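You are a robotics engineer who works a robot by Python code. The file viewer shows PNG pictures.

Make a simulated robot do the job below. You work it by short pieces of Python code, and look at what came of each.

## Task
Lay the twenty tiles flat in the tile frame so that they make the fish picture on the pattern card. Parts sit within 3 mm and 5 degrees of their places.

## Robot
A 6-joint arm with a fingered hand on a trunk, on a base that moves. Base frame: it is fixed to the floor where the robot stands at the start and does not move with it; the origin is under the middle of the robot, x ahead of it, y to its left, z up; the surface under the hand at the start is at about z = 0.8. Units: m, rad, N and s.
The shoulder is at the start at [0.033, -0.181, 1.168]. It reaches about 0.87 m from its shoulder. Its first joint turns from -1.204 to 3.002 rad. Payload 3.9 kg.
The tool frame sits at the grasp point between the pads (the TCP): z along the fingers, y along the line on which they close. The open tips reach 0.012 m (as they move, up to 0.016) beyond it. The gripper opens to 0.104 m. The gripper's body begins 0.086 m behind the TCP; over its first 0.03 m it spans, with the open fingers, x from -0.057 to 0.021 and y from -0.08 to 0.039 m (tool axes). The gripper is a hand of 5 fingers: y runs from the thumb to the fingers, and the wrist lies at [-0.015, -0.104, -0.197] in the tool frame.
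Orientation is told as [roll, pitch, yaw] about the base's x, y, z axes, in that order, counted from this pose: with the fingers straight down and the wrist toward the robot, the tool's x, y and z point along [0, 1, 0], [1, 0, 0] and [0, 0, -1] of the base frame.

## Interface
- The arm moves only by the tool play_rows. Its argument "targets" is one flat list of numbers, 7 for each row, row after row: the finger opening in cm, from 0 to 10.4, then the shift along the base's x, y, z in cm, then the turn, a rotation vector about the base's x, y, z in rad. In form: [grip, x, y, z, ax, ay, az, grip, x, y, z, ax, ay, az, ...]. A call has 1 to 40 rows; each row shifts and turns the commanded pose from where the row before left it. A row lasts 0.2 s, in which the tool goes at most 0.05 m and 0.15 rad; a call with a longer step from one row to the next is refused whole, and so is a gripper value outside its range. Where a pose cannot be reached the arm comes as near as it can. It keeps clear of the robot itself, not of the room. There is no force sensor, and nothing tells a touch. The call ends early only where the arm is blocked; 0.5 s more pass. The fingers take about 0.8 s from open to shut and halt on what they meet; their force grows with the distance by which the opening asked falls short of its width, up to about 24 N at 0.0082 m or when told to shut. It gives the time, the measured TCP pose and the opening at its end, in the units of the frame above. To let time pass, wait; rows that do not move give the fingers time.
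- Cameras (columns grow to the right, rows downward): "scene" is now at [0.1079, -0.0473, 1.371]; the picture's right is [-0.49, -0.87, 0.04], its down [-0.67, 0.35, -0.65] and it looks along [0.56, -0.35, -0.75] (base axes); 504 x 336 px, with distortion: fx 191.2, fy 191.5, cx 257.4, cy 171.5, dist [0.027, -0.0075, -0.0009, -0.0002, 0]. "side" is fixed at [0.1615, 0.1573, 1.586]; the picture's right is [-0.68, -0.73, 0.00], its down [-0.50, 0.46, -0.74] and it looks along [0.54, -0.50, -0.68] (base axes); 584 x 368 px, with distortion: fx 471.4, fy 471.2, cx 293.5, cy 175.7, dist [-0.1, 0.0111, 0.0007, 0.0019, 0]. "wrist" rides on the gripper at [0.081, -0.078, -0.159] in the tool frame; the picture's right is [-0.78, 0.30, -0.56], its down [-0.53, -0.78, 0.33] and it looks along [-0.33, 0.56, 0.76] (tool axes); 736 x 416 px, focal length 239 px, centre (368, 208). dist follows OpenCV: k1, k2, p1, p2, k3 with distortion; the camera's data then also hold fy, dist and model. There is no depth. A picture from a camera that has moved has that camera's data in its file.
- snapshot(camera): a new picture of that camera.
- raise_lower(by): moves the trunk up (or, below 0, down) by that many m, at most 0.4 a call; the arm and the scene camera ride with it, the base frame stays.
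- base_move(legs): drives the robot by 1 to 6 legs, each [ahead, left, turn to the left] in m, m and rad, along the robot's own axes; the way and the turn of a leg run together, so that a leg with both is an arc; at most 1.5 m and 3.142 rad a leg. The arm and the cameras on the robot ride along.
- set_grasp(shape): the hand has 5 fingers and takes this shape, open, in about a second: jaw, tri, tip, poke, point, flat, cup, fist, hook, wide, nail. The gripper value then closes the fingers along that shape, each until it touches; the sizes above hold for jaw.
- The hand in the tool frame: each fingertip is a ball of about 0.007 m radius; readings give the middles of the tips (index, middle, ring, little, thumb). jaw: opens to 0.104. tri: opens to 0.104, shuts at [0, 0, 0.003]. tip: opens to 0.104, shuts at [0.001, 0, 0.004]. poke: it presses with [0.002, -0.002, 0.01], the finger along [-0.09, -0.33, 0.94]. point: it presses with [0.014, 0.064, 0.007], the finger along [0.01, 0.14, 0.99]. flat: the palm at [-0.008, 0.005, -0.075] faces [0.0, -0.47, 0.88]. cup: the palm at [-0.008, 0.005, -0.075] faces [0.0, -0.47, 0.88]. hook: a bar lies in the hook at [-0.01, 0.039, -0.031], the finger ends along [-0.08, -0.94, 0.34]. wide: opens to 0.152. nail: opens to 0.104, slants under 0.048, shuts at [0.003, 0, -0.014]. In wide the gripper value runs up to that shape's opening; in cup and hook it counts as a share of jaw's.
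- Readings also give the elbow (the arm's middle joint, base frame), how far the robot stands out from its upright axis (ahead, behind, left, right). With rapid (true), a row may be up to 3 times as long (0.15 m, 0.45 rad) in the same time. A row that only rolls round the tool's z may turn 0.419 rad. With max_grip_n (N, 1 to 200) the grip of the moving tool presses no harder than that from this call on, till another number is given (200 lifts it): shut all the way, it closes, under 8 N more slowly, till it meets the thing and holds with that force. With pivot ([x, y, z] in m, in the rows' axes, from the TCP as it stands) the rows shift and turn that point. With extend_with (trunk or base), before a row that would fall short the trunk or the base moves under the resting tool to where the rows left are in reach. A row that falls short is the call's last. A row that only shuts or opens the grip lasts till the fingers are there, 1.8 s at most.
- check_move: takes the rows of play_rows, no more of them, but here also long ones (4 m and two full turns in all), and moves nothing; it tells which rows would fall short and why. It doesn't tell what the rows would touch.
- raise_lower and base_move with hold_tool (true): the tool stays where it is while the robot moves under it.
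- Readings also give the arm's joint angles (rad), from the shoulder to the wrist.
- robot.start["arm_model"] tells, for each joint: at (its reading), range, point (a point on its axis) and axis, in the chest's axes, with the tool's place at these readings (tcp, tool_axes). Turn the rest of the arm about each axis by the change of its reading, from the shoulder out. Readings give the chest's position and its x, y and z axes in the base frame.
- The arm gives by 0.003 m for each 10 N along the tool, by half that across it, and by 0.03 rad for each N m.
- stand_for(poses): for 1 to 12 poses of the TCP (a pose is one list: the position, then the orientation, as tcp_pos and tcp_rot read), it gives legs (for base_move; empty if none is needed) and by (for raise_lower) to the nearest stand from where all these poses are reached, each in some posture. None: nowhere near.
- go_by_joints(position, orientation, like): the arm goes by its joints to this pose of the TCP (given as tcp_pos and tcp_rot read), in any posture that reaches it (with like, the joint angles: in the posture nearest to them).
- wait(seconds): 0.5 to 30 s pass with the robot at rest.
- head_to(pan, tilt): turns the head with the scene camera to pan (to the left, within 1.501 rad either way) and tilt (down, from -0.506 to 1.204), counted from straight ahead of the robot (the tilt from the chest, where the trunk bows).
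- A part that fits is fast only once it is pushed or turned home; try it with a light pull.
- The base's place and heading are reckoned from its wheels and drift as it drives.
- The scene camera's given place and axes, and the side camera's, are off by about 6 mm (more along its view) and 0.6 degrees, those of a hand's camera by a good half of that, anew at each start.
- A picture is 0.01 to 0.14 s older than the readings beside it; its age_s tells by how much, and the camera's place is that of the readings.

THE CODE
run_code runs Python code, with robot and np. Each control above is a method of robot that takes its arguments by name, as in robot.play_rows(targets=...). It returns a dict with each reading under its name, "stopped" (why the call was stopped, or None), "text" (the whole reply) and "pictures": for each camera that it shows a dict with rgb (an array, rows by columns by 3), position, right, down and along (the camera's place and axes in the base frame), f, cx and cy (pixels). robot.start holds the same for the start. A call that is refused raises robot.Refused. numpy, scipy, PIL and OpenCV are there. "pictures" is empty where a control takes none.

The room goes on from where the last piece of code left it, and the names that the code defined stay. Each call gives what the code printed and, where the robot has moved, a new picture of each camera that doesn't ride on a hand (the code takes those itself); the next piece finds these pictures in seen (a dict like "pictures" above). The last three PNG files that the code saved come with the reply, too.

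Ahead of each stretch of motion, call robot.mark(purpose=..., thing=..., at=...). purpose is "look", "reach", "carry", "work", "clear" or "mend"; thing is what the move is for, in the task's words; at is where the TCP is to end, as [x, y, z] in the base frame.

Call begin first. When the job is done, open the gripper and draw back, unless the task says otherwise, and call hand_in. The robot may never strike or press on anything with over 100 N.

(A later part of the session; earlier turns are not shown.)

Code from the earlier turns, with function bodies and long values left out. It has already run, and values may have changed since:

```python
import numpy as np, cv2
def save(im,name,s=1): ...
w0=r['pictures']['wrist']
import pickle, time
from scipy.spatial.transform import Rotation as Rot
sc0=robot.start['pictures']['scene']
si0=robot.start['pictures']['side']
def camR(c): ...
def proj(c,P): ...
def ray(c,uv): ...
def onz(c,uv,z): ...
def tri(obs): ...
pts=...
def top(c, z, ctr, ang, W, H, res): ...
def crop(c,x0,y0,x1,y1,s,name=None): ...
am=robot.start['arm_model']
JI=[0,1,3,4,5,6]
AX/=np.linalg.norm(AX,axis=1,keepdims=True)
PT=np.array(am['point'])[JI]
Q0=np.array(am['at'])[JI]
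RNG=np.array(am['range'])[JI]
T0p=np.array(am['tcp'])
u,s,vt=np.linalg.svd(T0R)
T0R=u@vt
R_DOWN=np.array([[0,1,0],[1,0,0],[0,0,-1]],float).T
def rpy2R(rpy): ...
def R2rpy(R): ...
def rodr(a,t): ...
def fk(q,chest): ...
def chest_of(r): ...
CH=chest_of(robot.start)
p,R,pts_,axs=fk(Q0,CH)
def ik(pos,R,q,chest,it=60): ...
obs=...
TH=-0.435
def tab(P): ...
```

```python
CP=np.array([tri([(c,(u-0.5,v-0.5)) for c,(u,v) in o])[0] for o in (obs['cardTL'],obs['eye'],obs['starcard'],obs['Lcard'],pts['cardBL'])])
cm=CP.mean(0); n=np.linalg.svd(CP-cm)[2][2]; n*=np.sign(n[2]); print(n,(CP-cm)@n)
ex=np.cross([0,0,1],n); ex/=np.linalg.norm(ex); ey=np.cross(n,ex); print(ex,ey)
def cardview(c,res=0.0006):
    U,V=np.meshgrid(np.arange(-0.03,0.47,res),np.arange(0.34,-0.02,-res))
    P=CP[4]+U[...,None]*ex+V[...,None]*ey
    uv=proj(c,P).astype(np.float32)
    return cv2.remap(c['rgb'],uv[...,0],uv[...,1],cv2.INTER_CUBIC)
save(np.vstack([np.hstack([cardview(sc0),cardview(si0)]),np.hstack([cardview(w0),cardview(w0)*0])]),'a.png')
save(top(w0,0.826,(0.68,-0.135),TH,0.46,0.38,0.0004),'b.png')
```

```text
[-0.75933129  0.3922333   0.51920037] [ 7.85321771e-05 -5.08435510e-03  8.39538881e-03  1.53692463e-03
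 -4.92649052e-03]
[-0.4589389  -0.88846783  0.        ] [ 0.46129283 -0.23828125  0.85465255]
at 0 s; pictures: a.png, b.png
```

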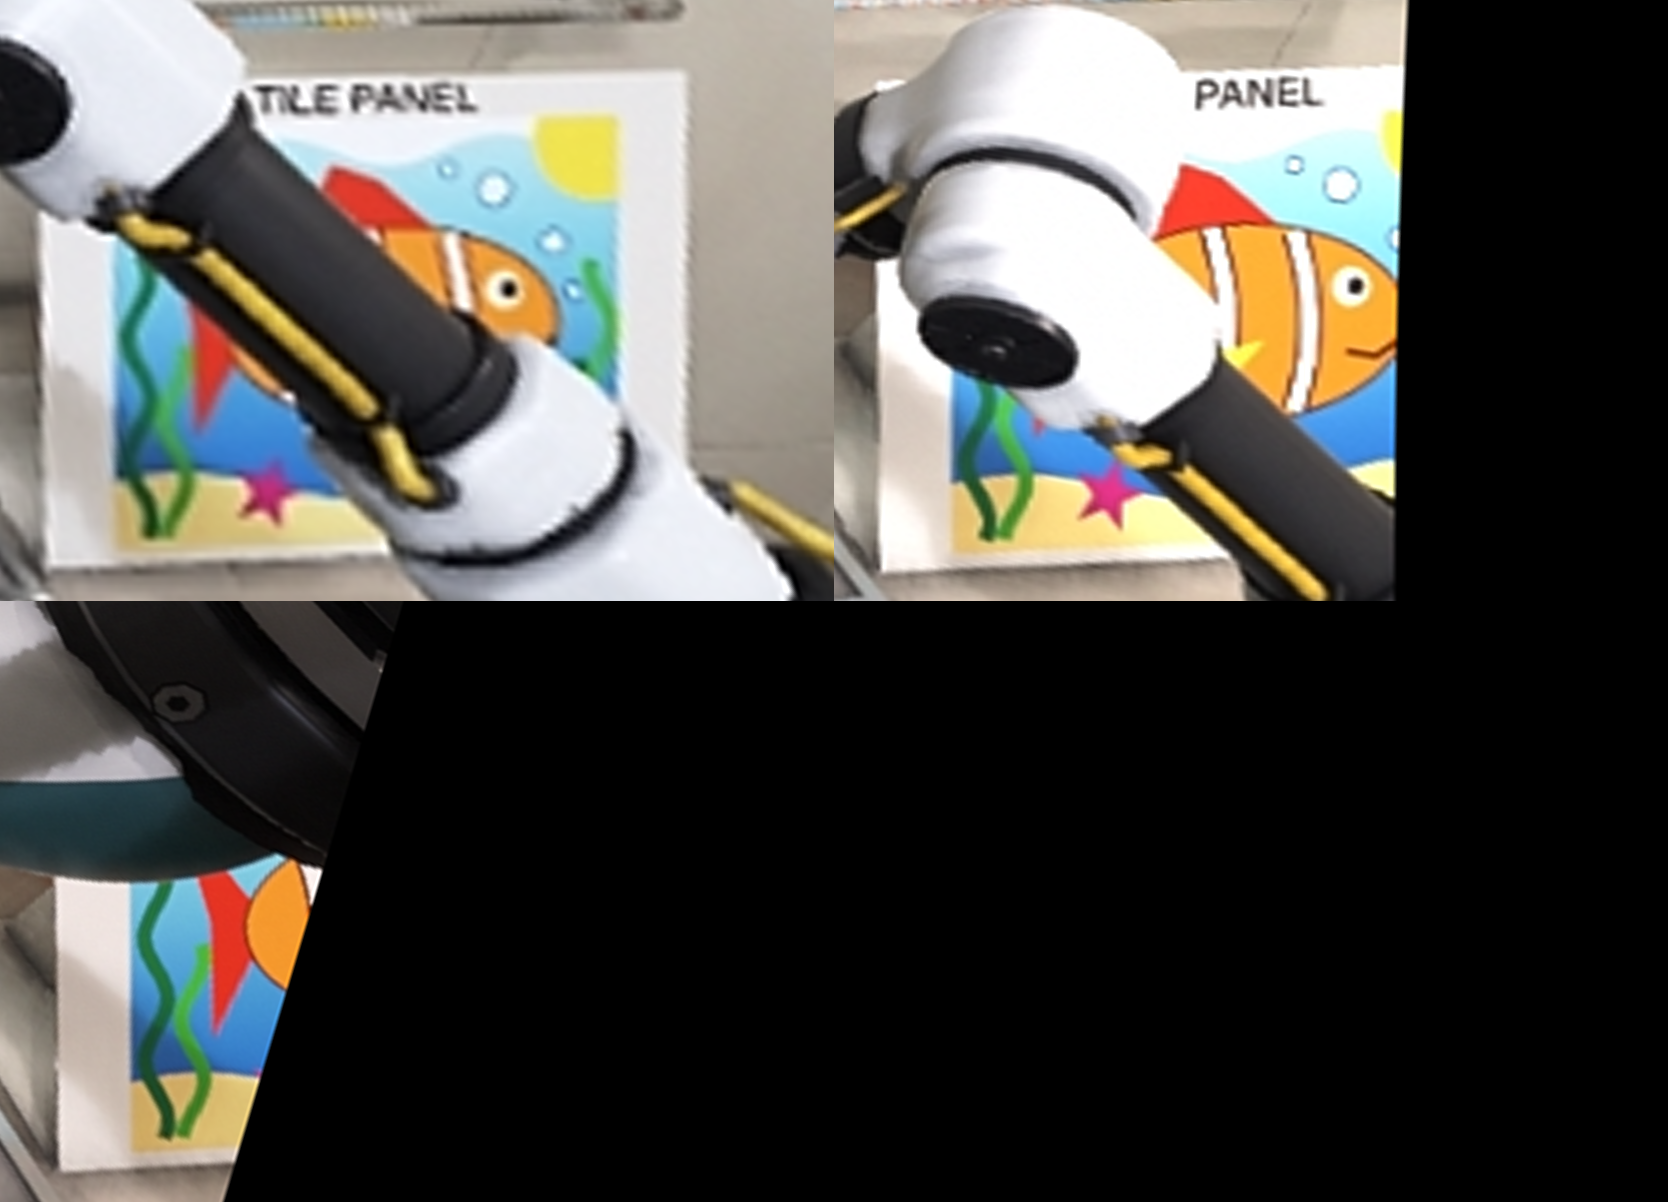

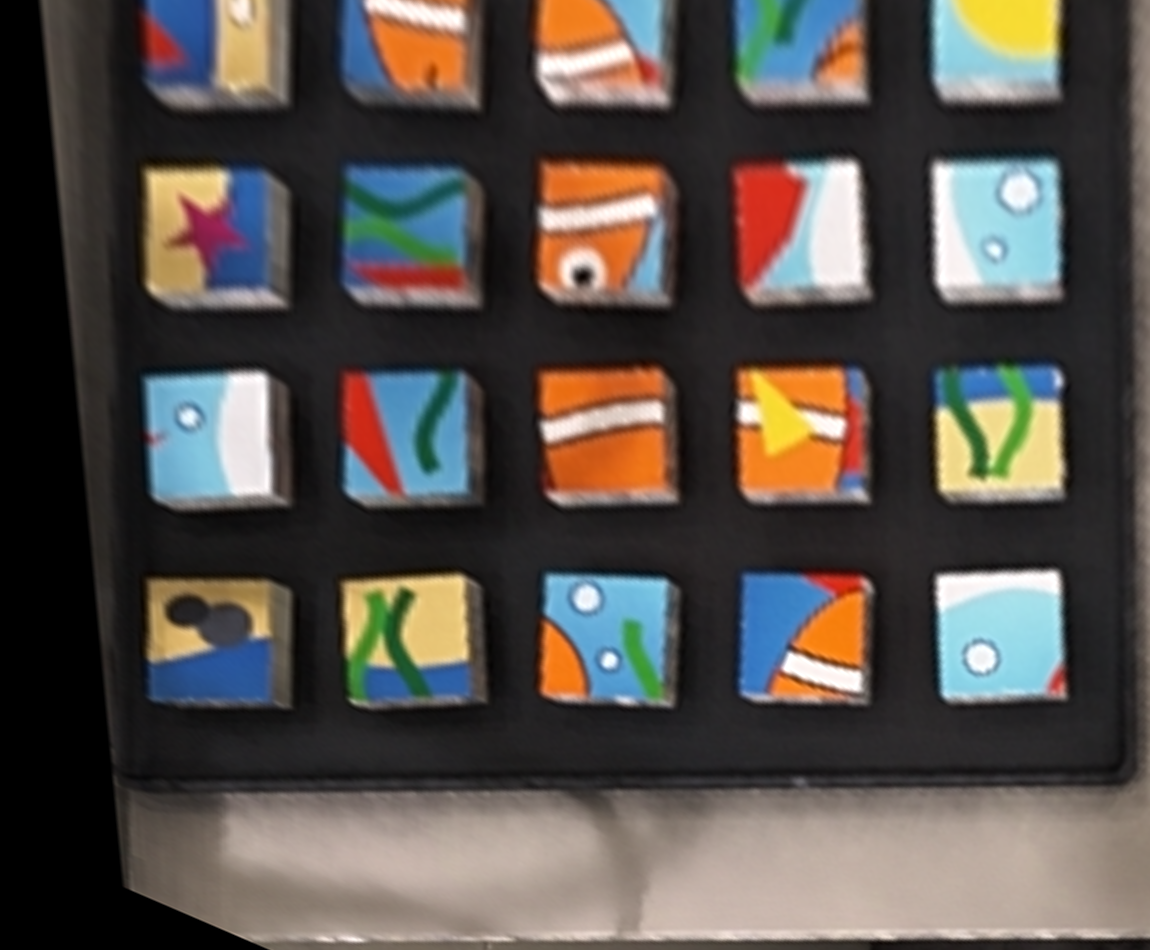

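```python
Aax=np.array([np.cos(TH),np.sin(TH),0]); Lax=np.array([-np.sin(TH),np.cos(TH),0])
def onl(c,uv,l):
    d=ray(c,uv)[0]; p=np.asarray(c['position']); return p+d*(l-p@Lax)/(d@Lax)
for k,uv in dict(sedIn=(170,262),sedOut=(112,312),pumpO=(348,484),pumpI=(320,536),heatR=(248,622),heatW=(228,703),splB=(165,822),lowB=(420,668),lowR=(370,775),lowB2=(330,905)).items():
    print(k,tab(onl(sc0,np.array(uv)/3,0.287)).round(3))
for k,uv in dict(white2=(225,590),red=(490,700),white3=(385,790),blueB=(485,855),bluePump=(533,605),white1=(362,355),blue1=(485,410)).items():
    print(k,[tab(onl(sc0,np.array(uv)/3,l)).round(3) for l in (0.15,0.18,0.21)])
# wall lines
print('sign corner',[tab(onl(sc0,np.array(uv)/3,0.365)).round(3) for uv in ((385,160),(195,355))])
print(tri([(sc0,(385/3,160/3)),(si0,(222/3,548/3))]))
print('corner at joint',tab(tri([(sc0,(360/3-.5,60/3-.5)),(si0,(188/3-.5,158/3-.5))])[0]))
print('wall joint',tab(tri([(sc0,(906/3-.5,84/3-.5)),(si0,(1106/3-.5,21/3-.5)),(w0,(1228/2-.5,232/2-.5))])[0]))
print('wall joint bottom',tab(tri([(sc0,(853/3-.5,372/3-.5)),(si0,(1058/3-.5,468/3-.5))])[0]))
for z in (0.80,0.81): print('edge',[tab(onz(w0,np.array(uv)/2,z)[0]).round(3) for uv in ((25,110),(200,325),(400,572))])
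print('base', [tab(onz(sc0,np.array(uv)/3,z)[0]).round(3) for uv in ((812,836),) for z in (0.2,0.3,0.4)])
print('base w', [onz(w0,np.array(uv)/2,z)[0].round(3) for uv in ((243,750),(150,615)) for z in (0.2,0.3,0.4)])
print('shelf', [tab(onz(sc0,np.array(uv)/3,0)[0]).round(3) for uv in ((775,778),(1085,750),(585,632),(540,1000))])
save(crop(w0,40,0,300,120,6),'a.png')
save(crop(si0,90,170,220,330,7),'b.png')
```

```text
sedIn [0.441 0.287 1.213]
sedOut [0.394 0.287 1.212]
pumpO [0.447 0.287 1.04 ]
pumpI [0.397 0.287 1.039]
heatR [0.319 0.287 1.054]
heatW [0.277 0.287 1.038]
splB [0.216 0.287 1.036]
lowB [0.383 0.287 0.862]
lowR [0.285 0.287 0.879]
lowB2 [0.202 0.287 0.87 ]
white2 [array([0.225, 0.15 , 1.22 ]), array([0.247, 0.18 , 1.189]), array([0.269, 0.21 , 1.158])]
red [array([0.276, 0.15 , 1.022]), array([0.308, 0.18 , 0.95 ]), array([0.341, 0.21 , 0.879])]
white3 [array([0.203, 0.15 , 1.101]), array([0.22 , 0.18 , 1.047]), array([0.237, 0.21 , 0.992])]
blueB [array([0.202, 0.15 , 0.974]), array([0.219, 0.18 , 0.893]), array([0.237, 0.21 , 0.812])]
bluePump [array([0.364, 0.15 , 0.989]), array([0.415, 0.18 , 0.911]), array([0.465, 0.21 , 0.833])]
white1 [array([0.337, 0.15 , 1.226]), array([0.382, 0.18 , 1.196]), array([0.426, 0.21 , 1.166])]
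blue1 [array([0.416, 0.15 , 1.134]), array([0.476, 0.18 , 1.086]), array([0.537, 0.21 , 1.037])]
sign corner [array([0.868, 0.365, 1.122]), array([0.496, 0.365, 1.12 ])]
(array([0.70976262, 0.01478299, 1.16987266]), [array([-20.5,  12.7]), array([ 29. , -29.7])])
corner at joint [0.92003597 0.37488025 1.19856296]
wall joint [ 0.9145028  -0.21860043  1.20048076]
wall joint bottom [ 0.9071259  -0.21241131  0.81289446]
edge [array([0.486, 0.291, 0.8  ]), array([0.488, 0.122, 0.8  ]), array([ 0.49 , -0.089,  0.8  ])]
edge [array([0.485, 0.281, 0.81 ]), array([0.487, 0.117, 0.81 ]), array([ 0.489, -0.089,  0.81 ])]
base [array([ 0.354, -0.136,  0.2  ]), array([ 0.334, -0.124,  0.3  ]), array([ 0.314, -0.112,  0.4  ])]
base w [array([ 0.183, -0.239,  0.2  ]), array([ 0.202, -0.244,  0.3  ]), array([ 0.221, -0.25 ,  0.4  ]), array([ 0.289, -0.044,  0.2  ]), array([ 0.297, -0.069,  0.3  ]), array([ 0.306, -0.093,  0.4  ])]
shelf [array([ 0.515, -0.09 ,  0.   ]), array([ 0.533, -0.829,  0.   ]), array([0.911, 0.382, 0.   ]), array([0.173, 0.359, 0.   ])]
at 0 s; pictures: a.png, b.png
```

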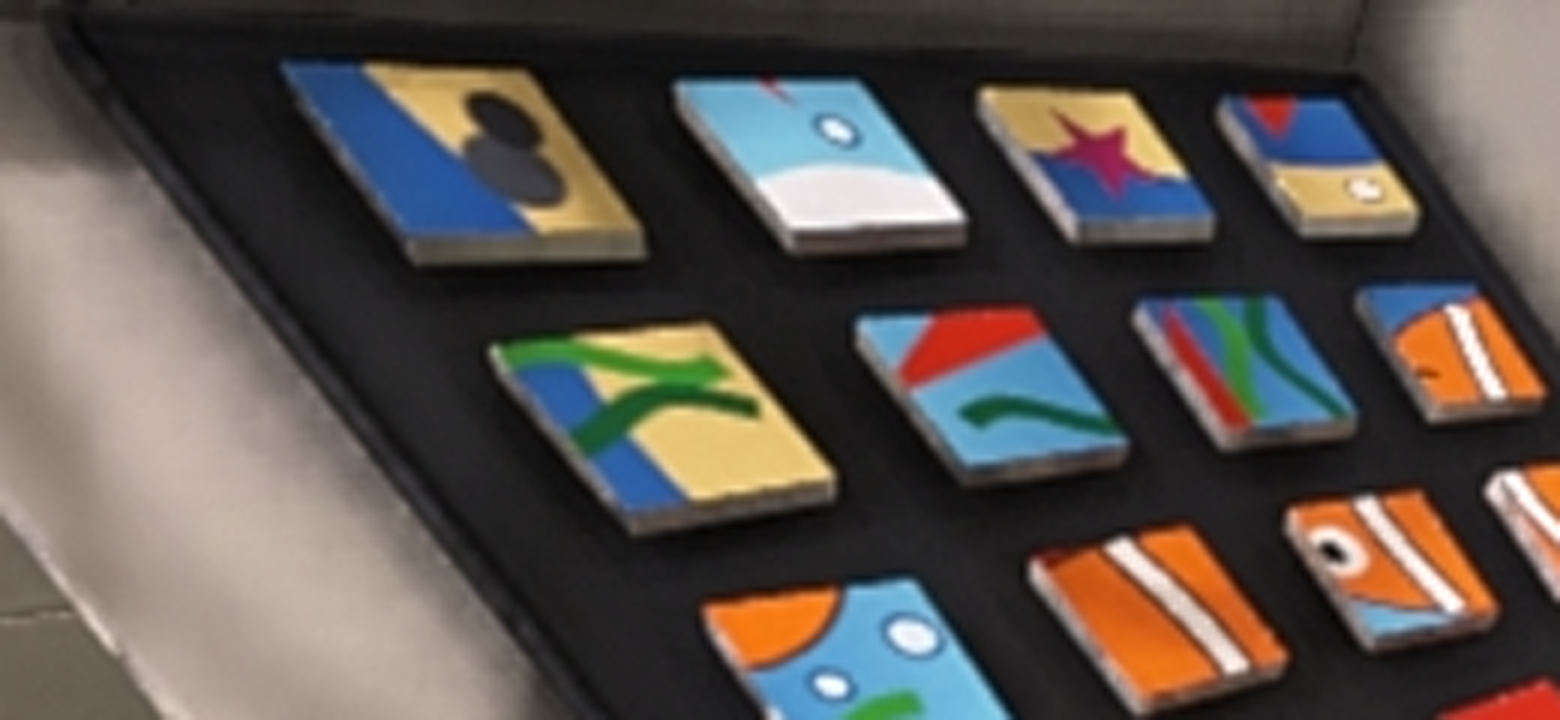

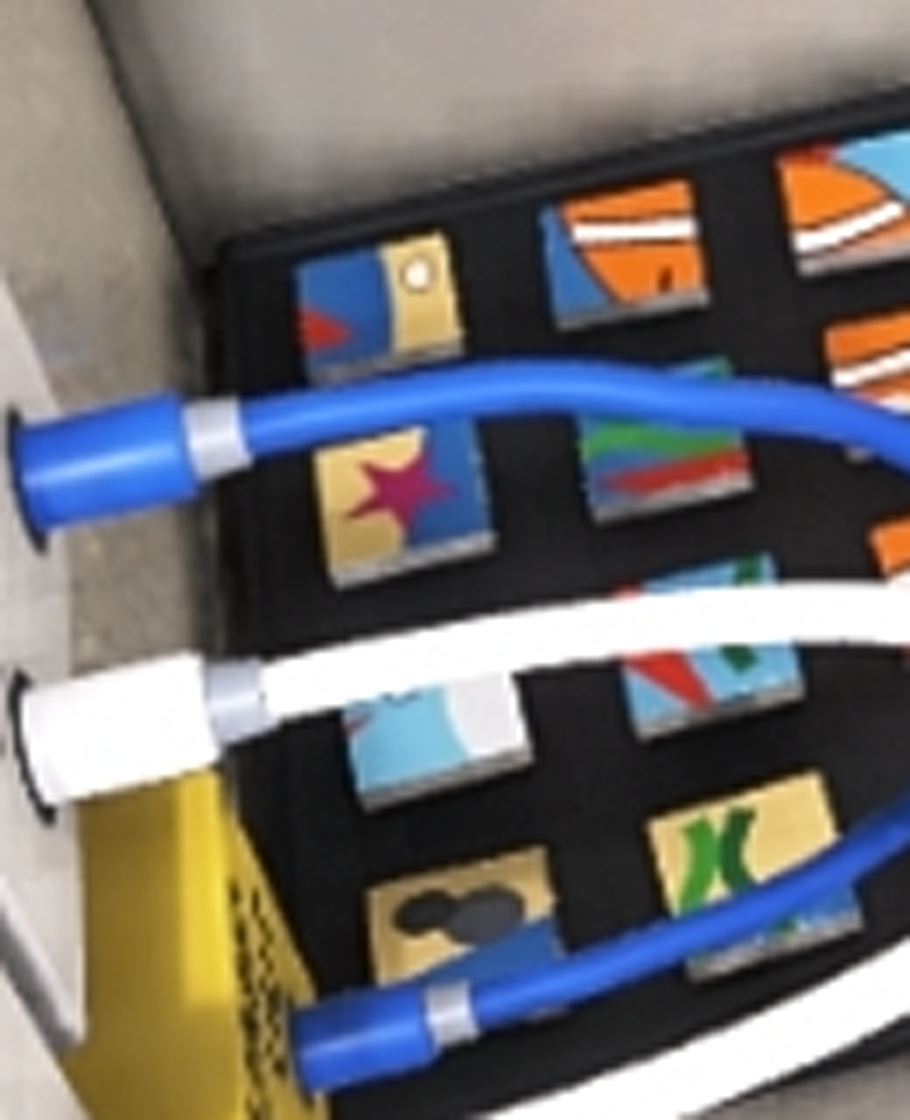

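```python
def hand_spheres(op=0.066):
    h=op/2+0.007
    S=[]
    for x in (0.006,-0.011,-0.028,-0.044):
        S+= [(x,h,0.003 if x>-0.04 else -0.018,0.008),(x,h+0.006,-0.025,0.011),(x,0.044,-0.05,0.012),(x,0.028,-0.08,0.014)]
    S+=[(0,-h,0.003,0.008),(0,-h-0.003,-0.025,0.012),(0,-0.04,-0.06,0.016),(0,-0.035,-0.09,0.02)]
    S+=[(-0.036,-0.005,-0.105,0.022),(0,-0.005,-0.105,0.022),(-0.018,-0.04,-0.118,0.038),(-0.015,-0.068,-0.15,0.042),(-0.015,-0.104,-0.197,0.052),(-0.015,-0.13,-0.232,0.05)]
    S+=[(0.087,-0.087,-0.172,0.028),(0.05,-0.085,-0.17,0.02)]
    return np.array(S)
def arm_spheres(q,chest,op=0.066):
    p,R,pts,axs=fk(q,chest); H=hand_spheres(op)
    C=[np.c_[p+H[:,:3]@R.T,H[:,3]]]
    sh,el,wr=pts[1],pts[2],pts[4]
    C.append([np.r_[sh+(el-sh)*t,0.06] for t in (0,.25,.5,.75,1)])
    C.append([np.r_[el+(wr-el)*t,r] for t,r in ((.25,.05),(.5,.04),(.7,.045))])
    C.append([np.r_[wr+axs[4]*s,0.05] for s in (-0.05,0.05)])
    C.append([np.r_[wr+axs[4]*s+(el-wr)*0.2,0.042] for s in (-0.04,0.04)])
    return np.vstack(C)
def overlay(c,S,s=3):
    im=cv2.resize(c['rgb'],None,fx=s,fy=s,interpolation=cv2.INTER_CUBIC).copy()
    uv=proj(c,S[:,:3]); d=(S[:,:3]-c['position'])@c['along']
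    for (u,v),dd,r in zip(uv,d,S[:,3]):
        if dd>0.05: cv2.circle(im,(int((u+.5)*s),int((v+.5)*s)),int(r/dd*c['f']*s),(255,0,0),1)
    return im
S=arm_spheres(Q0,CH,0.104); S[:,:3]+=np.array(robot.start['tcp_pos'])-fk(Q0,CH)[0]
save(overlay(si0,S)[:800,900:],'a.png'); save(overlay(sc0,S)[:,700:],'b.png')
print(robot.stand_for(poses=[[0.9,-0.08,0.82,0,0,TH+1.57],[0.43,-0.53,0.83,0,0,TH]]))
```

```text
{'stopped': None, 'text': 'legs: None\nby: None', 'legs': None, 'by': None, 'pictures': {}}
at 0 s; pictures: scene, side, a.png, b.png
```

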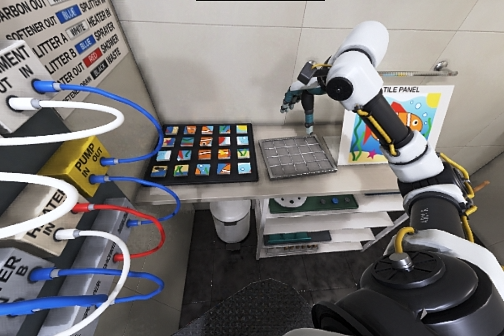

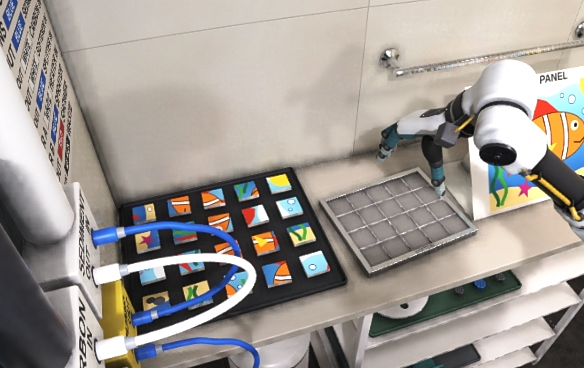

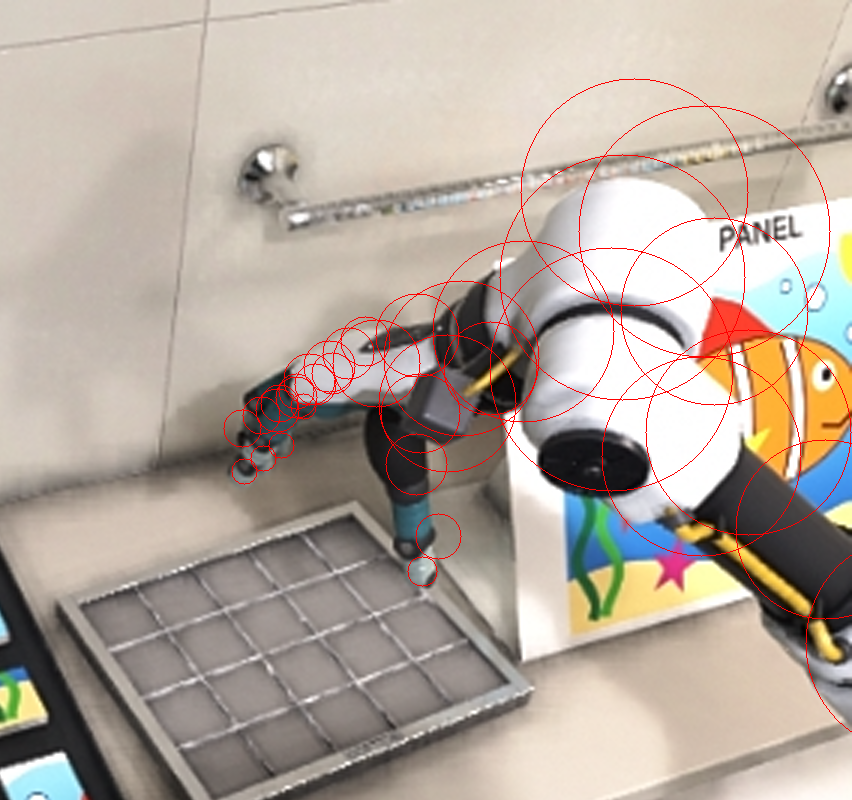

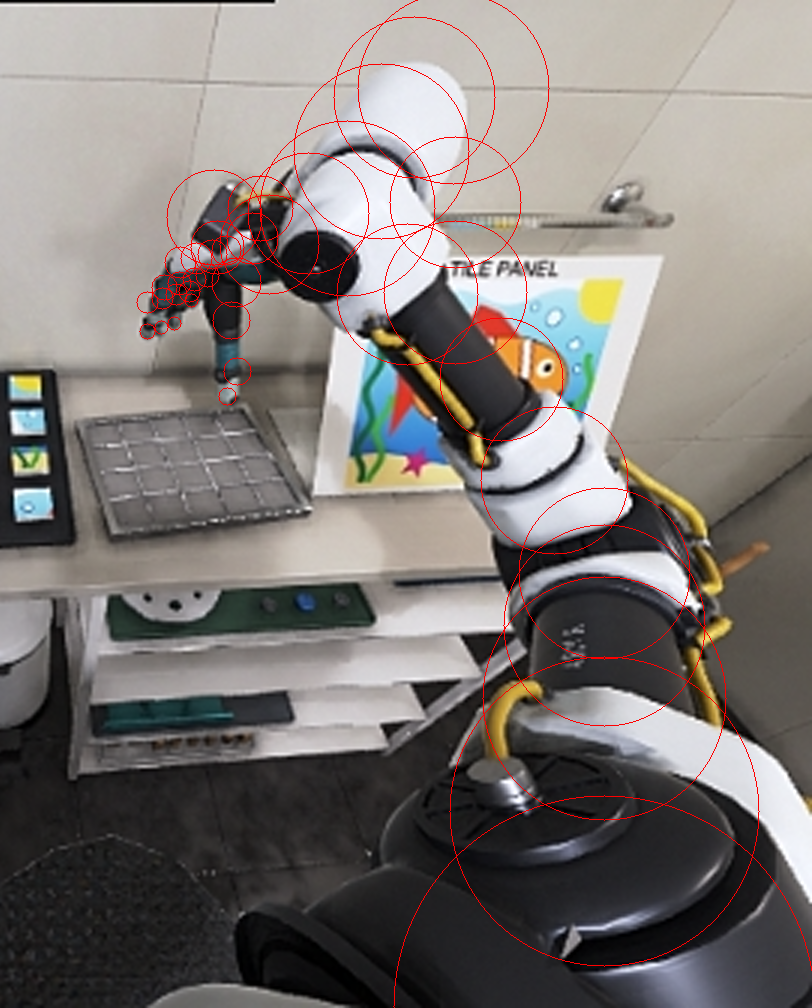

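```python
p_,R_,pts_,axs_=fk(Q0,CH); off=np.array(robot.start['tcp_pos'])-p_
cap=tri([(si0,(1494/3-.5,467/3-.5)),(sc0,(1018/3-.5,266/3-.5))]); print(cap, (cap[0]-off-pts_[4])@axs_[4])
cm_=tri([(si0,(1335/3-.5,402/3-.5)),(sc0,(922/3-.5,220/3-.5))]); print(cm_, (cm_[0]-off-p_)@R_)
print('j5 offset',np.cross(pts_[4]-pts_[3],axs_[3])@np.cross(axs_[4],axs_[3]),(pts_[4]-pts_[3])@axs_[3])
KK=[np.array([[0,-a[2],a[1]],[a[2],0,-a[0]],[-a[1],a[0],0]]) for a in AX]; KK2=[k@k for k in KK]
def bfk(q):
    N=len(q); R=np.tile(np.eye(3),(N,1,1)); p=np.zeros((N,3)); pts=np.zeros((N,6,3)); axs=np.zeros((N,6,3))
    for i in range(6):
        pts[:,i]=R@PT[i]+p; axs[:,i]=R@AX[i]
        t=(q[:,i]-Q0[i])[:,None,None]; Ri=np.eye(3)+np.sin(t)*KK[i]+(1-np.cos(t))*KK2[i]
        R=R@Ri; p=pts[:,i]-R@PT[i]
    return R@T0p+p,R@T0R,pts,axs
def bik(P,Rt,q,it=40,m=0.03):
    q=q.copy(); act=np.arange(len(q)); err=np.ones(len(q))
    for k in range(it):
        p,R,pts,axs=bfk(q[act])
        e=np.c_[P[act]-p,0.3*Rot.from_matrix(Rt[act]@R.transpose(0,2,1)).as_rotvec()]
        en=np.linalg.norm(e,axis=1); err[act]=en
        keep=en>2e-4
        act=act[keep]
        if len(act)==0: break
        p,pts,axs,e,en=p[keep],pts[keep],axs[keep],e[keep],en[keep]
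        Jt=np.concatenate([np.cross(axs,p[:,None]-pts),0.3*axs],2)
        dq=np.linalg.solve(Jt@Jt.transpose(0,2,1)+(1e-5+0.02*en**2)[:,None,None]*np.eye(6),(Jt@e[:,:,None]))[:,:,0]
        dq*=np.minimum(1,0.5/np.abs(dq).max(1))[:,None]
        q[act]=np.clip(q[act]+dq,RNG[:,0]+m,RNG[:,1]-m)
    return q,err
def hand_spheres(op=0.066):
    h=op/2+0.007
    S=[]
    for x in (0.006,-0.011,-0.028,-0.044):
        S+= [(x,h,0.003 if x>-0.04 else -0.018,0.008),(x,h+0.004,-0.025,0.011),(x,0.042,-0.05,0.012),(x,0.028,-0.08,0.014)]
    S+=[(0,-h,0.003,0.008),(0,-h,-0.025,0.012),(0,-0.04,-0.06,0.016),(0,-0.035,-0.09,0.02)]
    S+=[(-0.036,-0.005,-0.105,0.022),(0,-0.005,-0.105,0.022),(-0.018,-0.04,-0.118,0.038),(-0.015,-0.068,-0.15,0.036),(-0.015,-0.104,-0.197,0.04),(-0.015,-0.122,-0.221,0.038)]
    S+=[(0.084,-0.082,-0.166,0.024),(0.05,-0.085,-0.17,0.015)]
    return np.array(S)
HS=hand_spheres()
def bspheres(q):
    p,R,pts,axs=bfk(q)
    C=[p[:,None]+HS[:,:3]@R.transpose(0,2,1)]; rad=list(HS[:,3])
    sh,el,f0,wr=pts[:,1],pts[:,2],pts[:,3],pts[:,4]
    f1=f0+axs[:,3]*np.sum((wr-f0)*axs[:,3],1)[:,None]
    L=[(sh+(el-sh)*t,0.058) for t in (.25,.5,.75,1)]+[(f0,0.048)]+[(f0+(f1-f0)*t,r) for t,r in ((.25,.042),(.5,.036),(.75,.038),(1,.042))]
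    L+=[(wr+(f1-wr)*1.25,0.034),((wr+f1)/2,0.04)]
    C.append(np.stack([a for a,b in L],1)); rad+= [b for a,b in L]
    return np.concatenate(C,1),np.array(rad)
def boxd(P,lo,hi):
    d=np.maximum(np.maximum(np.array(lo)-P,P-np.array(hi)),0); return np.linalg.norm(d,axis=-1)
def segd(P,a,b):
    a=np.array(a);b=np.array(b); t=np.clip((P-a)@(b-a)/((b-a)@(b-a)),0,1); return np.linalg.norm(P-a-t[...,None]*(b-a),axis=-1)
def clear_tab(C,rad):
    # C in table coordinates
    d={'back':0.912-C[...,0],'left':0.373-C[...,1],
       'hose':np.minimum(boxd(C,(0.0,0.155,0.8),(0.47,0.5,1.26)),boxd(C,(0.0,0.30,0.8),(0.50,0.5,1.5))),
       'rail':np.minimum(segd(C,(0.85,-0.265,1.077),(0.85,-0.9,1.077))-0.012,segd(C,(0.85,-0.284,1.077),(0.912,-0.284,1.077))-0.025)}
    cc=C.copy(); cc[...,1]=np.minimum(cc[...,1],-0.378)
    t=np.clip(((C[...,0]-0.615)*0.15+(C[...,2]-0.81)*0.265)/(0.15**2+0.265**2),0,1)
    near=np.stack([0.615+0.15*t,cc[...,1],0.81+0.265*t],-1)
    d['card']=np.linalg.norm(C-near,axis=-1)
    tb=boxd(C,(0.487,-2,0.7),(1,1,0.83)); tb[...,:len(HS)]=1
    d['table']=tb
    return {k:(v-rad).min(-1) for k,v in d.items()}
Rz=lambda t: Rot.from_euler('z',t).as_matrix()
CHREL_p=CH[0]-np.array([-0.0023,0.0017,0]); CHREL_R=CH[1]
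ROTN={(0,0):-1,(0,1):1,(0,2):1,(0,3):2,(0,4):0,(1,0):1,(1,1):1,(1,2):1,(1,3):1,(1,4):-1,(2,0):1,(2,1):2,(2,2):-1,(2,3):-1,(2,4):0,(3,0):2,(3,1):2,(3,2):0,(3,3):1,(3,4):0}
TGT={(0,0):(3,2),(0,1):(2,3),(0,2):(1,1),(0,3):(2,4),(0,4):(0,4),(1,0):(3,1),(1,1):(2,0),(1,2):(1,3),(1,3):(0,2),(1,4):(0,3),(2,0):(0,0),(2,1):(1,0),(2,2):(1,2),(2,3):(2,2),(2,4):(3,0),(3,0):(3,3),(3,1):(3,4),(3,2):(1,4),(3,3):(2,1),(3,4):(0,1)}
assert len(set(TGT.values()))==20
def tile_tab(rc): return np.array([0.852-0.0815*rc[0],0.312-0.0785*rc[1],0.822])
FA=0.098
def cell_tab(rc):
    return np.array([0.683,-0.22,0.83])+Rz(FA)@np.array([(1.5-rc[0])*0.052,(2-rc[1])*0.052,0])
rng=np.random.default_rng(0)
SEEDS=np.array([Q0,[1.0,0.8,1.2,1.0,-1.0,0],[1.0,0.8,1.2,-2.0,1.0,0],[1.0,1.2,1.2,2.2,-1.0,1.5],[1.0,1.2,1.2,0,-1.0,-1.5],[1,1.2,1.2,-1,1,2.5],[1,1.2,1.2,-1,1,-2.5],[1.2,0.5,1.0,1.5,-1,2.5],[1.2,0.5,1.0,1.5,-1,-2.5]])
def solve_tab(stand,P,Rt,seeds=SEEDS):
    a,l,psi,dz=stand; Rb=Rz(psi); cp=np.array([a,l,dz])+Rb@CHREL_p; cR=Rb@CHREL_R
    Pc=(P-cp)@cR; Rc=cR.T@Rt; n=len(P); k=len(seeds)
    q,e=bik(np.repeat(Pc,k,0),np.repeat(Rc,k,0),np.tile(seeds,(n,1)))
    C,rad=bspheres(q); C=C@cR.T+cp
    cl=clear_tab(C,rad); cmin=np.min(list(cl.values()),0); cmin[e>1e-3]=-1
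    return q.reshape(n,k,6),cmin.reshape(n,k)
keys=sorted(TGT)
PP=np.array([tile_tab(k) for k in keys for y in range(4)]+[cell_tab(TGT[k]) for k in keys for y in range(4)])
RR=np.array([Rz(y*np.pi/2)@R_DOWN for k in keys for y in range(4)]+[Rz(y*np.pi/2+FA)@R_DOWN for k in keys for y in range(4)])
def evalstand(st,show=False,th=0.004):
    q,c=solve_tab(st,PP,RR); c=c.max(1); pk=c[:80].reshape(20,4); pl=c[80:].reshape(20,4)
    ok=[[y for y in range(4) if pk[i,y]>th and pl[i,(y+ROTN[k])%4]>th] for i,k in enumerate(keys)]
    if show:
        for i,k in enumerate(keys): print(k,TGT[k],ROTN[k],(pk[i]*1000).round().astype(int),(pl[i]*1000).round().astype(int),ok[i])
    return sum(len(o)>0 for o in ok),int((pk.max(1)>th).sum()),int((pl.max(1)>th).sum())
t=time.time(); print(evalstand((0.18,0.0,0.9,0.0),True),time.time()-t)
```

```text
(array([ 0.30801944, -0.31545147,  1.22733054]), [array([ 1.6, -1.2]), array([-1.4,  0.9])]) -0.0953955957773035
(array([ 0.37707403, -0.30499136,  1.22677237]), [array([ 1.7, -1.5]), array([-1.3,  1.1])]) [ 0.0740521  -0.07731698 -0.1627786 ]
j5 offset 0.0617385271283713 0.20616179142568133
(0, 0) (3, 2) -1 [  -47     2 -1000 -1000] [-1000 -1000 -1000 -1000] []
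(0, 1) (2, 3) 1 [    5     2 -1000 -1000] [-1000 -1000 -1000 -1000] []
(0, 2) (1, 1) 1 [    5     2 -1000 -1000] [-1000 -1000 -1000 -1000] []
(0, 3) (2, 4) 2 [    5     2 -1000 -1000] [-1000 -1000 -1000 -1000] []
(0, 4) (0, 4) 0 [    5     2 -1000   -48] [-1000 -1000 -1000 -1000] []
(1, 0) (3, 1) 1 [  -47     6 -1000 -1000] [-1000 -1000 -1000 -1000] []
(1, 1) (2, 0) 1 [    2    41 -1000 -1000] [-1000 -1000 -1000 -1000] []
(1, 2) (1, 3) 1 [  -20    57 -1000 -1000] [-1000 -1000 -1000 -1000] []
(1, 3) (0, 2) 1 [   87    84 -1000 -1000] [-1000 -1000 -1000 -1000] []
(1, 4) (0, 3) -1 [-1000 -1000 -1000    34] [-1000 -1000 -1000 -1000] []
(2, 0) (0, 0) 1 [  -47     6 -1000 -1000] [-1000 -1000     4    62] []
(2, 1) (1, 0) 2 [  -42    33 -1000 -1000] [-1000 -1000 -1000 -1000] []
(2, 2) (1, 2) -1 [    8    88 -1000 -1000] [-1000 -1000 -1000 -1000] []
(2, 3) (2, 2) -1 [   97 -1000 -1000 -1000] [-1000 -1000 -1000 -1000] []
(2, 4) (3, 0) 0 [-1000 -1000 -1000   115] [-1000 -1000 -1000 -1000] []
(3, 0) (3, 3) 2 [  -47    -7 -1000 -1000] [-1000 -1000 -1000 -1000] []
(3, 1) (3, 4) 2 [  -23     9 -1000 -1000] [-1000 -1000 -1000 -1000] []
(3, 2) (1, 4) 0 [-1000    74 -1000 -1000] [-1000 -1000 -1000 -1000] []
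(3, 3) (2, 1) 1 [   -5 -1000 -1000 -1000] [-1000 -1000 -1000 -1000] []
(3, 4) (0, 1) 0 [-1000 -1000   118 -1000] [-1000 -1000 -1000 -1000] []
(0, 17, 1) 0.316605806350708
at 0 s; pictures: none, as the robot has not moved
```

```python
import os; print(os.cpu_count())
print(evalstand((0,0,0.435,0),True))
res=[];t=time.time()
for a in (0.08,0.18):
  for l in (-0.1,0.04):
    for psi in (0,0.35,0.7):
      for dz in (-0.12,0.03,0.18):
        st=(a,l,psi,dz); res.append((evalstand(st),st))
for r_ in sorted(res,reverse=True): print(r_)
print(time.time()-t)
```

```text
2
(0, 0) (3, 2) -1 [-1000 -1000 -1000 -1000] [   99    65 -1000 -1000] []
(0, 1) (2, 3) 1 [-1000 -1000 -1000 -1000] [   49     4 -1000    46] []
(0, 2) (1, 1) 1 [-1000 -1000 -1000 -1000] [  111 -1000 -1000    85] []
(0, 3) (2, 4) 2 [-1000 -1000 -1000 -1000] [    1 -1000 -1000    -5] []
(0, 4) (0, 4) 0 [-1000 -1000 -1000 -1000] [    5 -1000 -1000 -1000] []
(1, 0) (3, 1) 1 [-1000 -1000 -1000 -1000] [  151    98 -1000 -1000] []
(1, 1) (2, 0) 1 [-1000 -1000 -1000 -1000] [  115   107 -1000    70] []
(1, 2) (1, 3) 1 [-1000 -1000 -1000 -1000] [   50 -1000 -1000    53] []
(1, 3) (0, 2) 1 [   71 -1000 -1000 -1000] [   87 -1000 -1000 -1000] []
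(1, 4) (0, 3) -1 [   87 -1000 -1000 -1000] [   57 -1000 -1000 -1000] []
(2, 0) (0, 0) 1 [-1000 -1000 -1000 -1000] [   75 -1000 -1000 -1000] []
(2, 1) (1, 0) 2 [  -42 -1000 -1000 -1000] [   97    74 -1000    91] []
(2, 2) (1, 2) -1 [  -18 -1000 -1000 -1000] [   94 -1000 -1000    84] []
(2, 3) (2, 2) -1 [   40   129 -1000 -1000] [  100    31 -1000    63] [0, 1]
(2, 4) (3, 0) 0 [   80   116 -1000    50] [  144   111 -1000 -1000] [0, 1]
(3, 0) (3, 3) 2 [-1000 -1000 -1000 -1000] [-1000    40 -1000    47] []
(3, 1) (3, 4) 2 [-1000    30 -1000 -1000] [-1000     0 -1000     0] []
(3, 2) (1, 4) 0 [-1000    74 -1000 -1000] [   -1 -1000 -1000    12] []
(3, 3) (2, 1) 1 [  -10    87 -1000 -1000] [  136    70 -1000    65] []
(3, 4) (0, 1) 0 [   66    84 -1000 -1000] [   79 -1000 -1000 -1000] [0]
(3, 8, 18)
((13, 19, 19), (0.18, 0.04, 0.7, 0.18))
((13, 16, 19), (0.18, -0.1, 0.7, 0.18))
((10, 17, 18), (0.18, 0.04, 0.35, 0.18))
((9, 14, 18), (0.08, 0.04, 0.7, 0.18))
((8, 14, 18), (0.08, 0.04, 0.35, 0.03))
((7, 18, 16), (0.18, 0.04, 0.35, 0.03))
((7, 14, 16), (0.08, -0.1, 0.7, 0.03))
((7, 10, 18), (0.18, -0.1, 0.35, 0.18))
((6, 11, 17), (0.18, -0.1, 0.35, 0.03))
((6, 9, 18), (0.18, 0.04, 0, 0.03))
((6, 9, 18), (0.08, -0.1, 0.7, 0.18))
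((6, 9, 18), (0.08, -0.1, 0.35, 0.03))
((5, 18, 14), (0.08, 0.04, 0.7, 0.03))
((5, 12, 18), (0.08, 0.04, 0.35, -0.12))
((5, 8, 18), (0.18, 0.04, 0, 0.18))
((4, 18, 14), (0.18, -0.1, 0.7, 0.03))
((4, 10, 18), (0.08, 0.04, 0.35, 0.18))
((3, 11, 17), (0.08, -0.1, 0.7, -0.12))
((3, 8, 15), (0.08, -0.1, 0.35, -0.12))
((3, 5, 18), (0.08, -0.1, 0.35, 0.18))
((2, 6, 18), (0.08, 0.04, 0, 0.03))
((2, 4, 18), (0.08, 0.04, 0, -0.12))
((2, 2, 17), (0.18, -0.1, 0, 0.03))
((1, 19, 6), (0.18, 0.04, 0.7, 0.03))
((1, 9, 7), (0.08, 0.04, 0.7, -0.12))
((1, 4, 15), (0.08, 0.04, 0, 0.18))
((1, 2, 17), (0.18, -0.1, 0, 0.18))
((1, 2, 17), (0.08, -0.1, 0, 0.03))
((0, 4, 10), (0.18, -0.1, 0.7, -0.12))
((0, 4, 7), (0.18, 0.04, 0, -0.12))
((0, 4, 2), (0.18, 0.04, 0.7, -0.12))
((0, 2, 13), (0.08, -0.1, 0, -0.12))
((0, 2, 6), (0.18, -0.1, 0.35, -0.12))
((0, 2, 1), (0.18, -0.1, 0, -0.12))
((0, 1, 14), (0.08, -0.1, 0, 0.18))
((0, 1, 13), (0.18, 0.04, 0.35, -0.12))
8.020044565200806
at 0 s; pictures: none, as the robot has not moved
```

```python
rs=np.random.default_rng(1)
S2=np.vstack([SEEDS,np.c_[rs.uniform(0.2,2.2,14),rs.uniform(0,2,14),rs.uniform(0.6,2.2,14),rs.uniform(-2.6,2.6,14),rs.uniform(-1.8,1.8,14),rs.uniform(-2.8,2.8,14)]])
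SEEDS9=SEEDS
def evalstand(st,show=False,th=0.0,seeds=SEEDS9):
    q,c=solve_tab(st,PP,RR,seeds); c=c.max(1); pk=c[:80].reshape(20,4); pl=c[80:].reshape(20,4)
    ok=[[y for y in range(4) if pk[i,y]>th and pl[i,(y+ROTN[k])%4]>th] for i,k in enumerate(keys)]
    if show:
        for i,k in enumerate(keys): print(k,TGT[k],ROTN[k],(pk[i]*1000).round().astype(int),(pl[i]*1000).round().astype(int),ok[i])
    return sum(len(o)>0 for o in ok),int((pk>th).sum()),int((pl>th).sum())
res=[];t=time.time()
for a in (0.13,0.19):
  for l in (-0.08,-0.02,0.04):
    for psi in (0.5,0.7,0.9,1.1,1.3):
      for dz in (0.11,0.18):
        st=(a,l,psi,dz); res.append((evalstand(st),st))
res.sort(reverse=True)
for r_ in res[:15]: print(r_)
print(evalstand(res[0][1],True,seeds=S2))
print(time.time()-t)
```

```text
((16, 43, 54), (0.19, 0.04, 0.7, 0.18))
((15, 40, 58), (0.19, -0.02, 0.7, 0.18))
((14, 35, 58), (0.19, -0.08, 0.7, 0.18))
((13, 44, 35), (0.19, 0.04, 0.9, 0.18))
((13, 42, 44), (0.19, -0.02, 0.9, 0.18))
((13, 34, 55), (0.19, 0.04, 0.5, 0.18))
((13, 33, 55), (0.13, -0.08, 0.9, 0.18))
((13, 33, 53), (0.19, -0.02, 0.5, 0.18))
((12, 42, 47), (0.19, -0.08, 0.9, 0.18))
((12, 41, 37), (0.19, -0.08, 1.1, 0.18))
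((12, 39, 45), (0.13, 0.04, 0.9, 0.18))
((12, 37, 50), (0.13, -0.02, 0.9, 0.18))
((12, 37, 40), (0.13, -0.08, 1.1, 0.18))
((12, 36, 57), (0.13, 0.04, 0.7, 0.18))
((12, 32, 59), (0.13, -0.02, 0.7, 0.18))
(0, 0) (3, 2) -1 [-1000 -1000 -1000 -1000] [-1000 -1000    54    98] []
(0, 1) (2, 3) 1 [    5 -1000 -1000 -1000] [-1000     4    15    46] [0]
(0, 2) (1, 1) 1 [    5     2 -1000 -1000] [117  56  33 109] [0, 1]
(0, 3) (2, 4) 2 [    5     2 -1000 -1000] [-1000   -24     7    -5] [0]
(0, 4) (0, 4) 0 [    5     2 -1000   -48] [    5 -1000 -1000    42] [0]
(1, 0) (3, 1) 1 [  -47     6 -1000 -1000] [  123 -1000   105   150] [1]
(1, 1) (2, 0) 1 [   32    84 -1000 -1000] [119 117  94 124] [0, 1]
(1, 2) (1, 3) 1 [   42    84 -1000    34] [-1000   -33   -12    53] []
(1, 3) (0, 2) 1 [   87    84 -1000    34] [ 92  -2 -15  52] [3]
(1, 4) (0, 3) -1 [ 87  84 -18  34] [ 57 -12 -12  47] [0, 1]
(2, 0) (0, 0) 1 [  -47     6 -1000 -1000] [103  32   4  62] [1]
(2, 1) (1, 0) 2 [   32    85 -1000   -20] [120  74  53 114] [0, 1]
(2, 2) (1, 2) -1 [  2 134  54 -27] [102   5  32 103] [0, 1, 2]
(2, 3) (2, 2) -1 [ 47 157  55  21] [-1000    31    54    98] [0, 2, 3]
(2, 4) (3, 0) 0 [107 156  57  79] [125 137 153 106] [0, 1, 2, 3]
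(3, 0) (3, 3) 2 [  -47     6   -39 -1000] [-1000 -1000     5    47] [1]
(3, 1) (3, 4) 2 [  -23    30    56 -1000] [-1000     0   -11     0] []
(3, 2) (1, 4) 0 [  -16    74 -1000   -42] [-1000   -34   -33    12] []
(3, 3) (2, 1) 1 [    4   125 -1000   -27] [118  70  91 150] [0, 1]
(3, 4) (0, 1) 0 [ 68 162 126  28] [97 10 -1 57] [0, 1, 3]
(16, 43, 54)
15.51463770866394
at 0 s; pictures: none, as the robot has not moved
```

```python
robot.mark(purpose='look',thing='room between the trunk and the wall hoses',at=[0.4545,-0.3796,1.0643])
r=robot.head_to(pan=0.95,tilt=1.15); print(r['text'])
sc1=r['pictures']['scene'] if 'scene' in r['pictures'] else robot.snapshot(camera='scene')['pictures']['scene']
save(sc1['rgb'],'a.png',3)
print({a:b for a,b in sc1.items() if a!='rgb'})
```

```text
time: 2.0
tcp_pos: [0.4541, -0.3799, 1.0641]
tcp_rot: [0.002, 0.004, 0.002]
grip_width: 0.104
shape: jaw
fingertips: [[0.0058, 0.0582, 0.0037], [-0.0109, 0.0598, 0.0045], [-0.0282, 0.0592, 0.0005], [-0.0433, 0.0572, -0.0182], [-0.0002, -0.0595, 0.0019]]
joint angles: [0.581, 1.159, 0.0, 2.217, 1.147, -1.689, 0.586]
elbow: [0.1231, -0.483, 1.0664]
trunk travel left (down, up): [-0.275, 0.182]
robot x, y, heading: [-0.0023, 0.0017, 0.001]
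stands out: [0.53, 0.284, 0.284, 0.568]
chest position: [-0.0062, -0.0039, 1.1701]
chest axes: [[0.996, 0.0003, -0.0891], [0.0, 1.0, 0.0037], [0.0891, -0.0037, 0.996]]
head pan, tilt: [0.949, 1.152]
{'position': array([0.0667, 0.0454, 1.3469]), 'right': array([ 0.8096, -0.5822, -0.0746]), 'down': array([-0.5661, -0.741 , -0.3612]), 'along': array([ 0.155 ,  0.3347, -0.9295]), 'f': 191.2, 'cx': 257.4, 'cy': 171.5, 'fy': 191.5, 'dist': array([ 0.027 , -0.0075, -0.0009, -0.0002,  0.    ]), 'model': 'radial', 'age_s': 0.099}
at 2 s; pictures: scene, side, a.png
```

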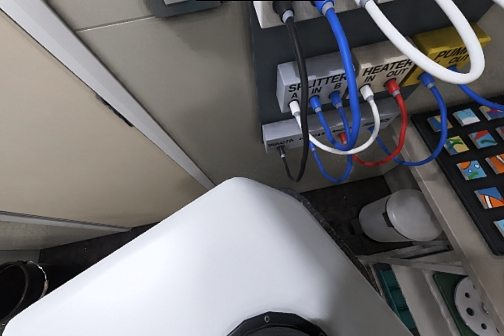

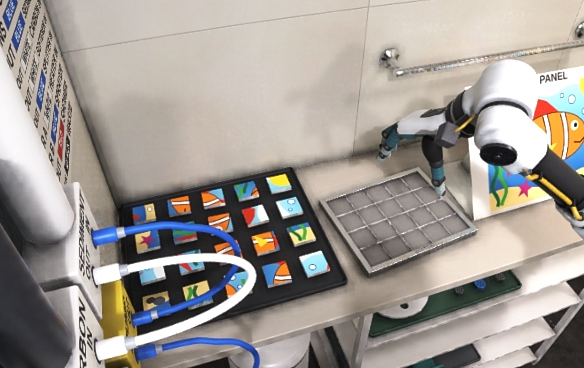

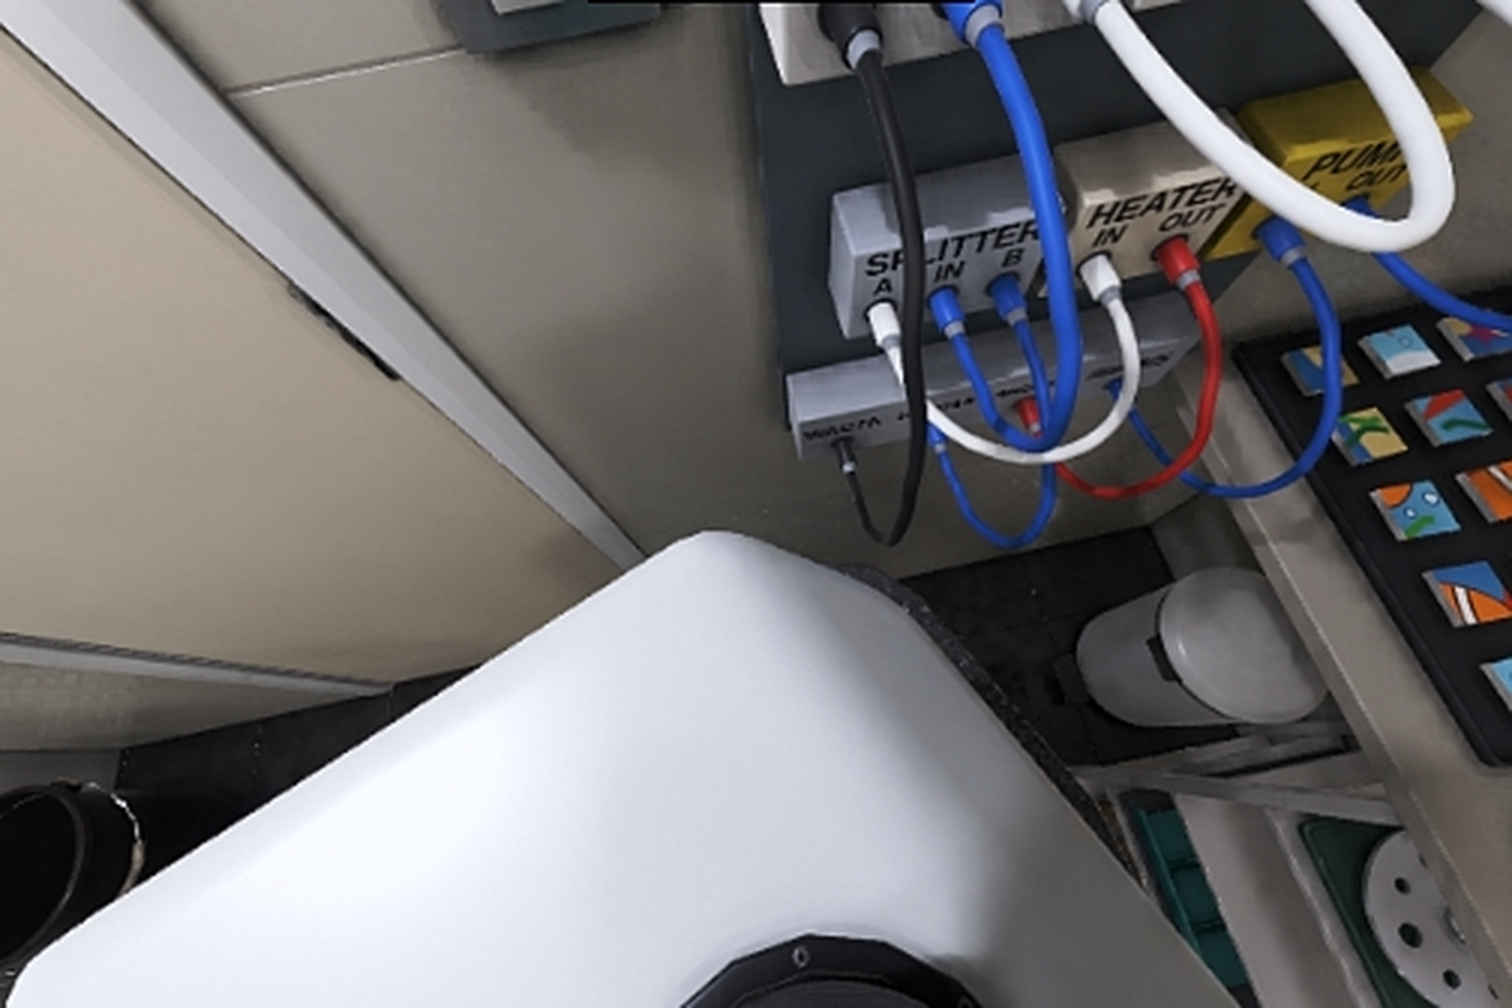

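```python
for z in (1.16,1.19,1.22,1.25): print(z,[onz(sc1,np.array(uv)/3,z)[0].round(3) for uv in ((712,532),(890,600),(1235,1005),(20,980))])
print('neck',[onz(sc1,np.array((812,935))/3,z)[0].round(3) for z in (1.22,1.24,1.26)])
for k,(a,b) in dict(red=((490,700),(1150,488)),blueB=((485,855),(1030,535)),white3=((385,790),(1075,452)),bluePump=((533,605),(1295,475)),white2=((225,590),(1410,240)),heatW=((228,703),(1108,292))).items():
    P,e=tri([(sc0,np.array(a)/3),(sc1,np.array(b)/3)]); print(k,tab(P).round(3),e)
for uv in ((890,540),(920,420),(1075,380),(1040,455),(1410,240)):
    print(uv,[tab(onl(sc1,np.array(uv)/3,l)).round(3) for l in (0.14,0.17,0.2)])
print('pedal',[tab(onz(c,np.array(uv)/3,0.02)[0]).round(3) for c,uv in ((sc0,(700,752)),(sc1,(1055,680)))])
print('bin',[tab(onz(c,np.array(uv)/3,0.0)[0]).round(3) for c,uv in ((sc0,(700,728)),(sc1,(1078,660)))])
print('shelf',[tab(onz(c,np.array(uv)/3,0.0)[0]).round(3) for c,uv in ((sc0,(775,778)),(sc1,(1080,770)))])
```

```text
1.16 [array([0.077, 0.12 , 1.16 ]), array([0.111, 0.065, 1.16 ]), array([ 0.113, -0.063,  1.16 ]), array([-0.156,  0.128,  1.16 ])]
1.19 [array([0.076, 0.108, 1.19 ]), array([0.104, 0.062, 1.19 ]), array([ 0.106, -0.045,  1.19 ]), array([-0.12 ,  0.114,  1.19 ])]
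1.22 [array([0.074, 0.096, 1.22 ]), array([0.097, 0.059, 1.22 ]), array([ 0.098, -0.028,  1.22 ]), array([-0.084,  0.101,  1.22 ])]
1.25 [array([0.072, 0.084, 1.25 ]), array([0.09 , 0.056, 1.25 ]), array([ 0.091, -0.011,  1.25 ]), array([-0.049,  0.088,  1.25 ])]
neck [array([0.046, 0.02 , 1.22 ]), array([0.049, 0.024, 1.24 ]), array([0.052, 0.028, 1.26 ])]
red [0.319 0.191 0.93 ] [array([-1.1, -0.7]), array([-0.5,  1.3])]
blueB [0.21  0.164 0.956] [array([-3.5, -1.9]), array([-0.9,  3.4])]
white3 [0.232 0.2   1.014] [array([-1. , -0.6]), array([-0.4,  1. ])]
bluePump [0.382 0.165 0.969] [array([-2.6, -1.6]), array([-1.2,  3.5])]
white2 [0.239 0.17  1.202] [array([-1.4, -0.8]), array([-0.9,  1.6])]
heatW [0.281 0.294 1.033] [array([-1.8, -0.9]), array([-0.5,  1.7])]
(890, 540) [array([0.088, 0.14 , 1.113]), array([0.108, 0.17 , 1.013]), array([0.128, 0.2  , 0.914])]
(920, 420) [array([0.084, 0.14 , 1.213]), array([0.102, 0.17 , 1.156]), array([0.12, 0.2 , 1.1 ])]
(1075, 380) [array([0.123, 0.14 , 1.217]), array([0.158, 0.17 , 1.162]), array([0.193, 0.2  , 1.107])]
(1040, 455) [array([0.131, 0.14 , 1.172]), array([0.169, 0.17 , 1.098]), array([0.207, 0.2  , 1.024])]
(1410, 240) [array([0.18 , 0.14 , 1.246]), array([0.239, 0.17 , 1.203]), array([0.298, 0.2  , 1.16 ])]
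pedal [array([0.576, 0.077, 0.02 ]), array([0.564, 0.09 , 0.02 ])]
bin [array([0.638, 0.079, 0.   ]), array([0.635, 0.121, 0.   ])]
shelf [array([ 0.515, -0.09 ,  0.   ]), array([ 0.556, -0.088,  0.   ])]
at 2 s; pictures: none, as the robot has not moved
```

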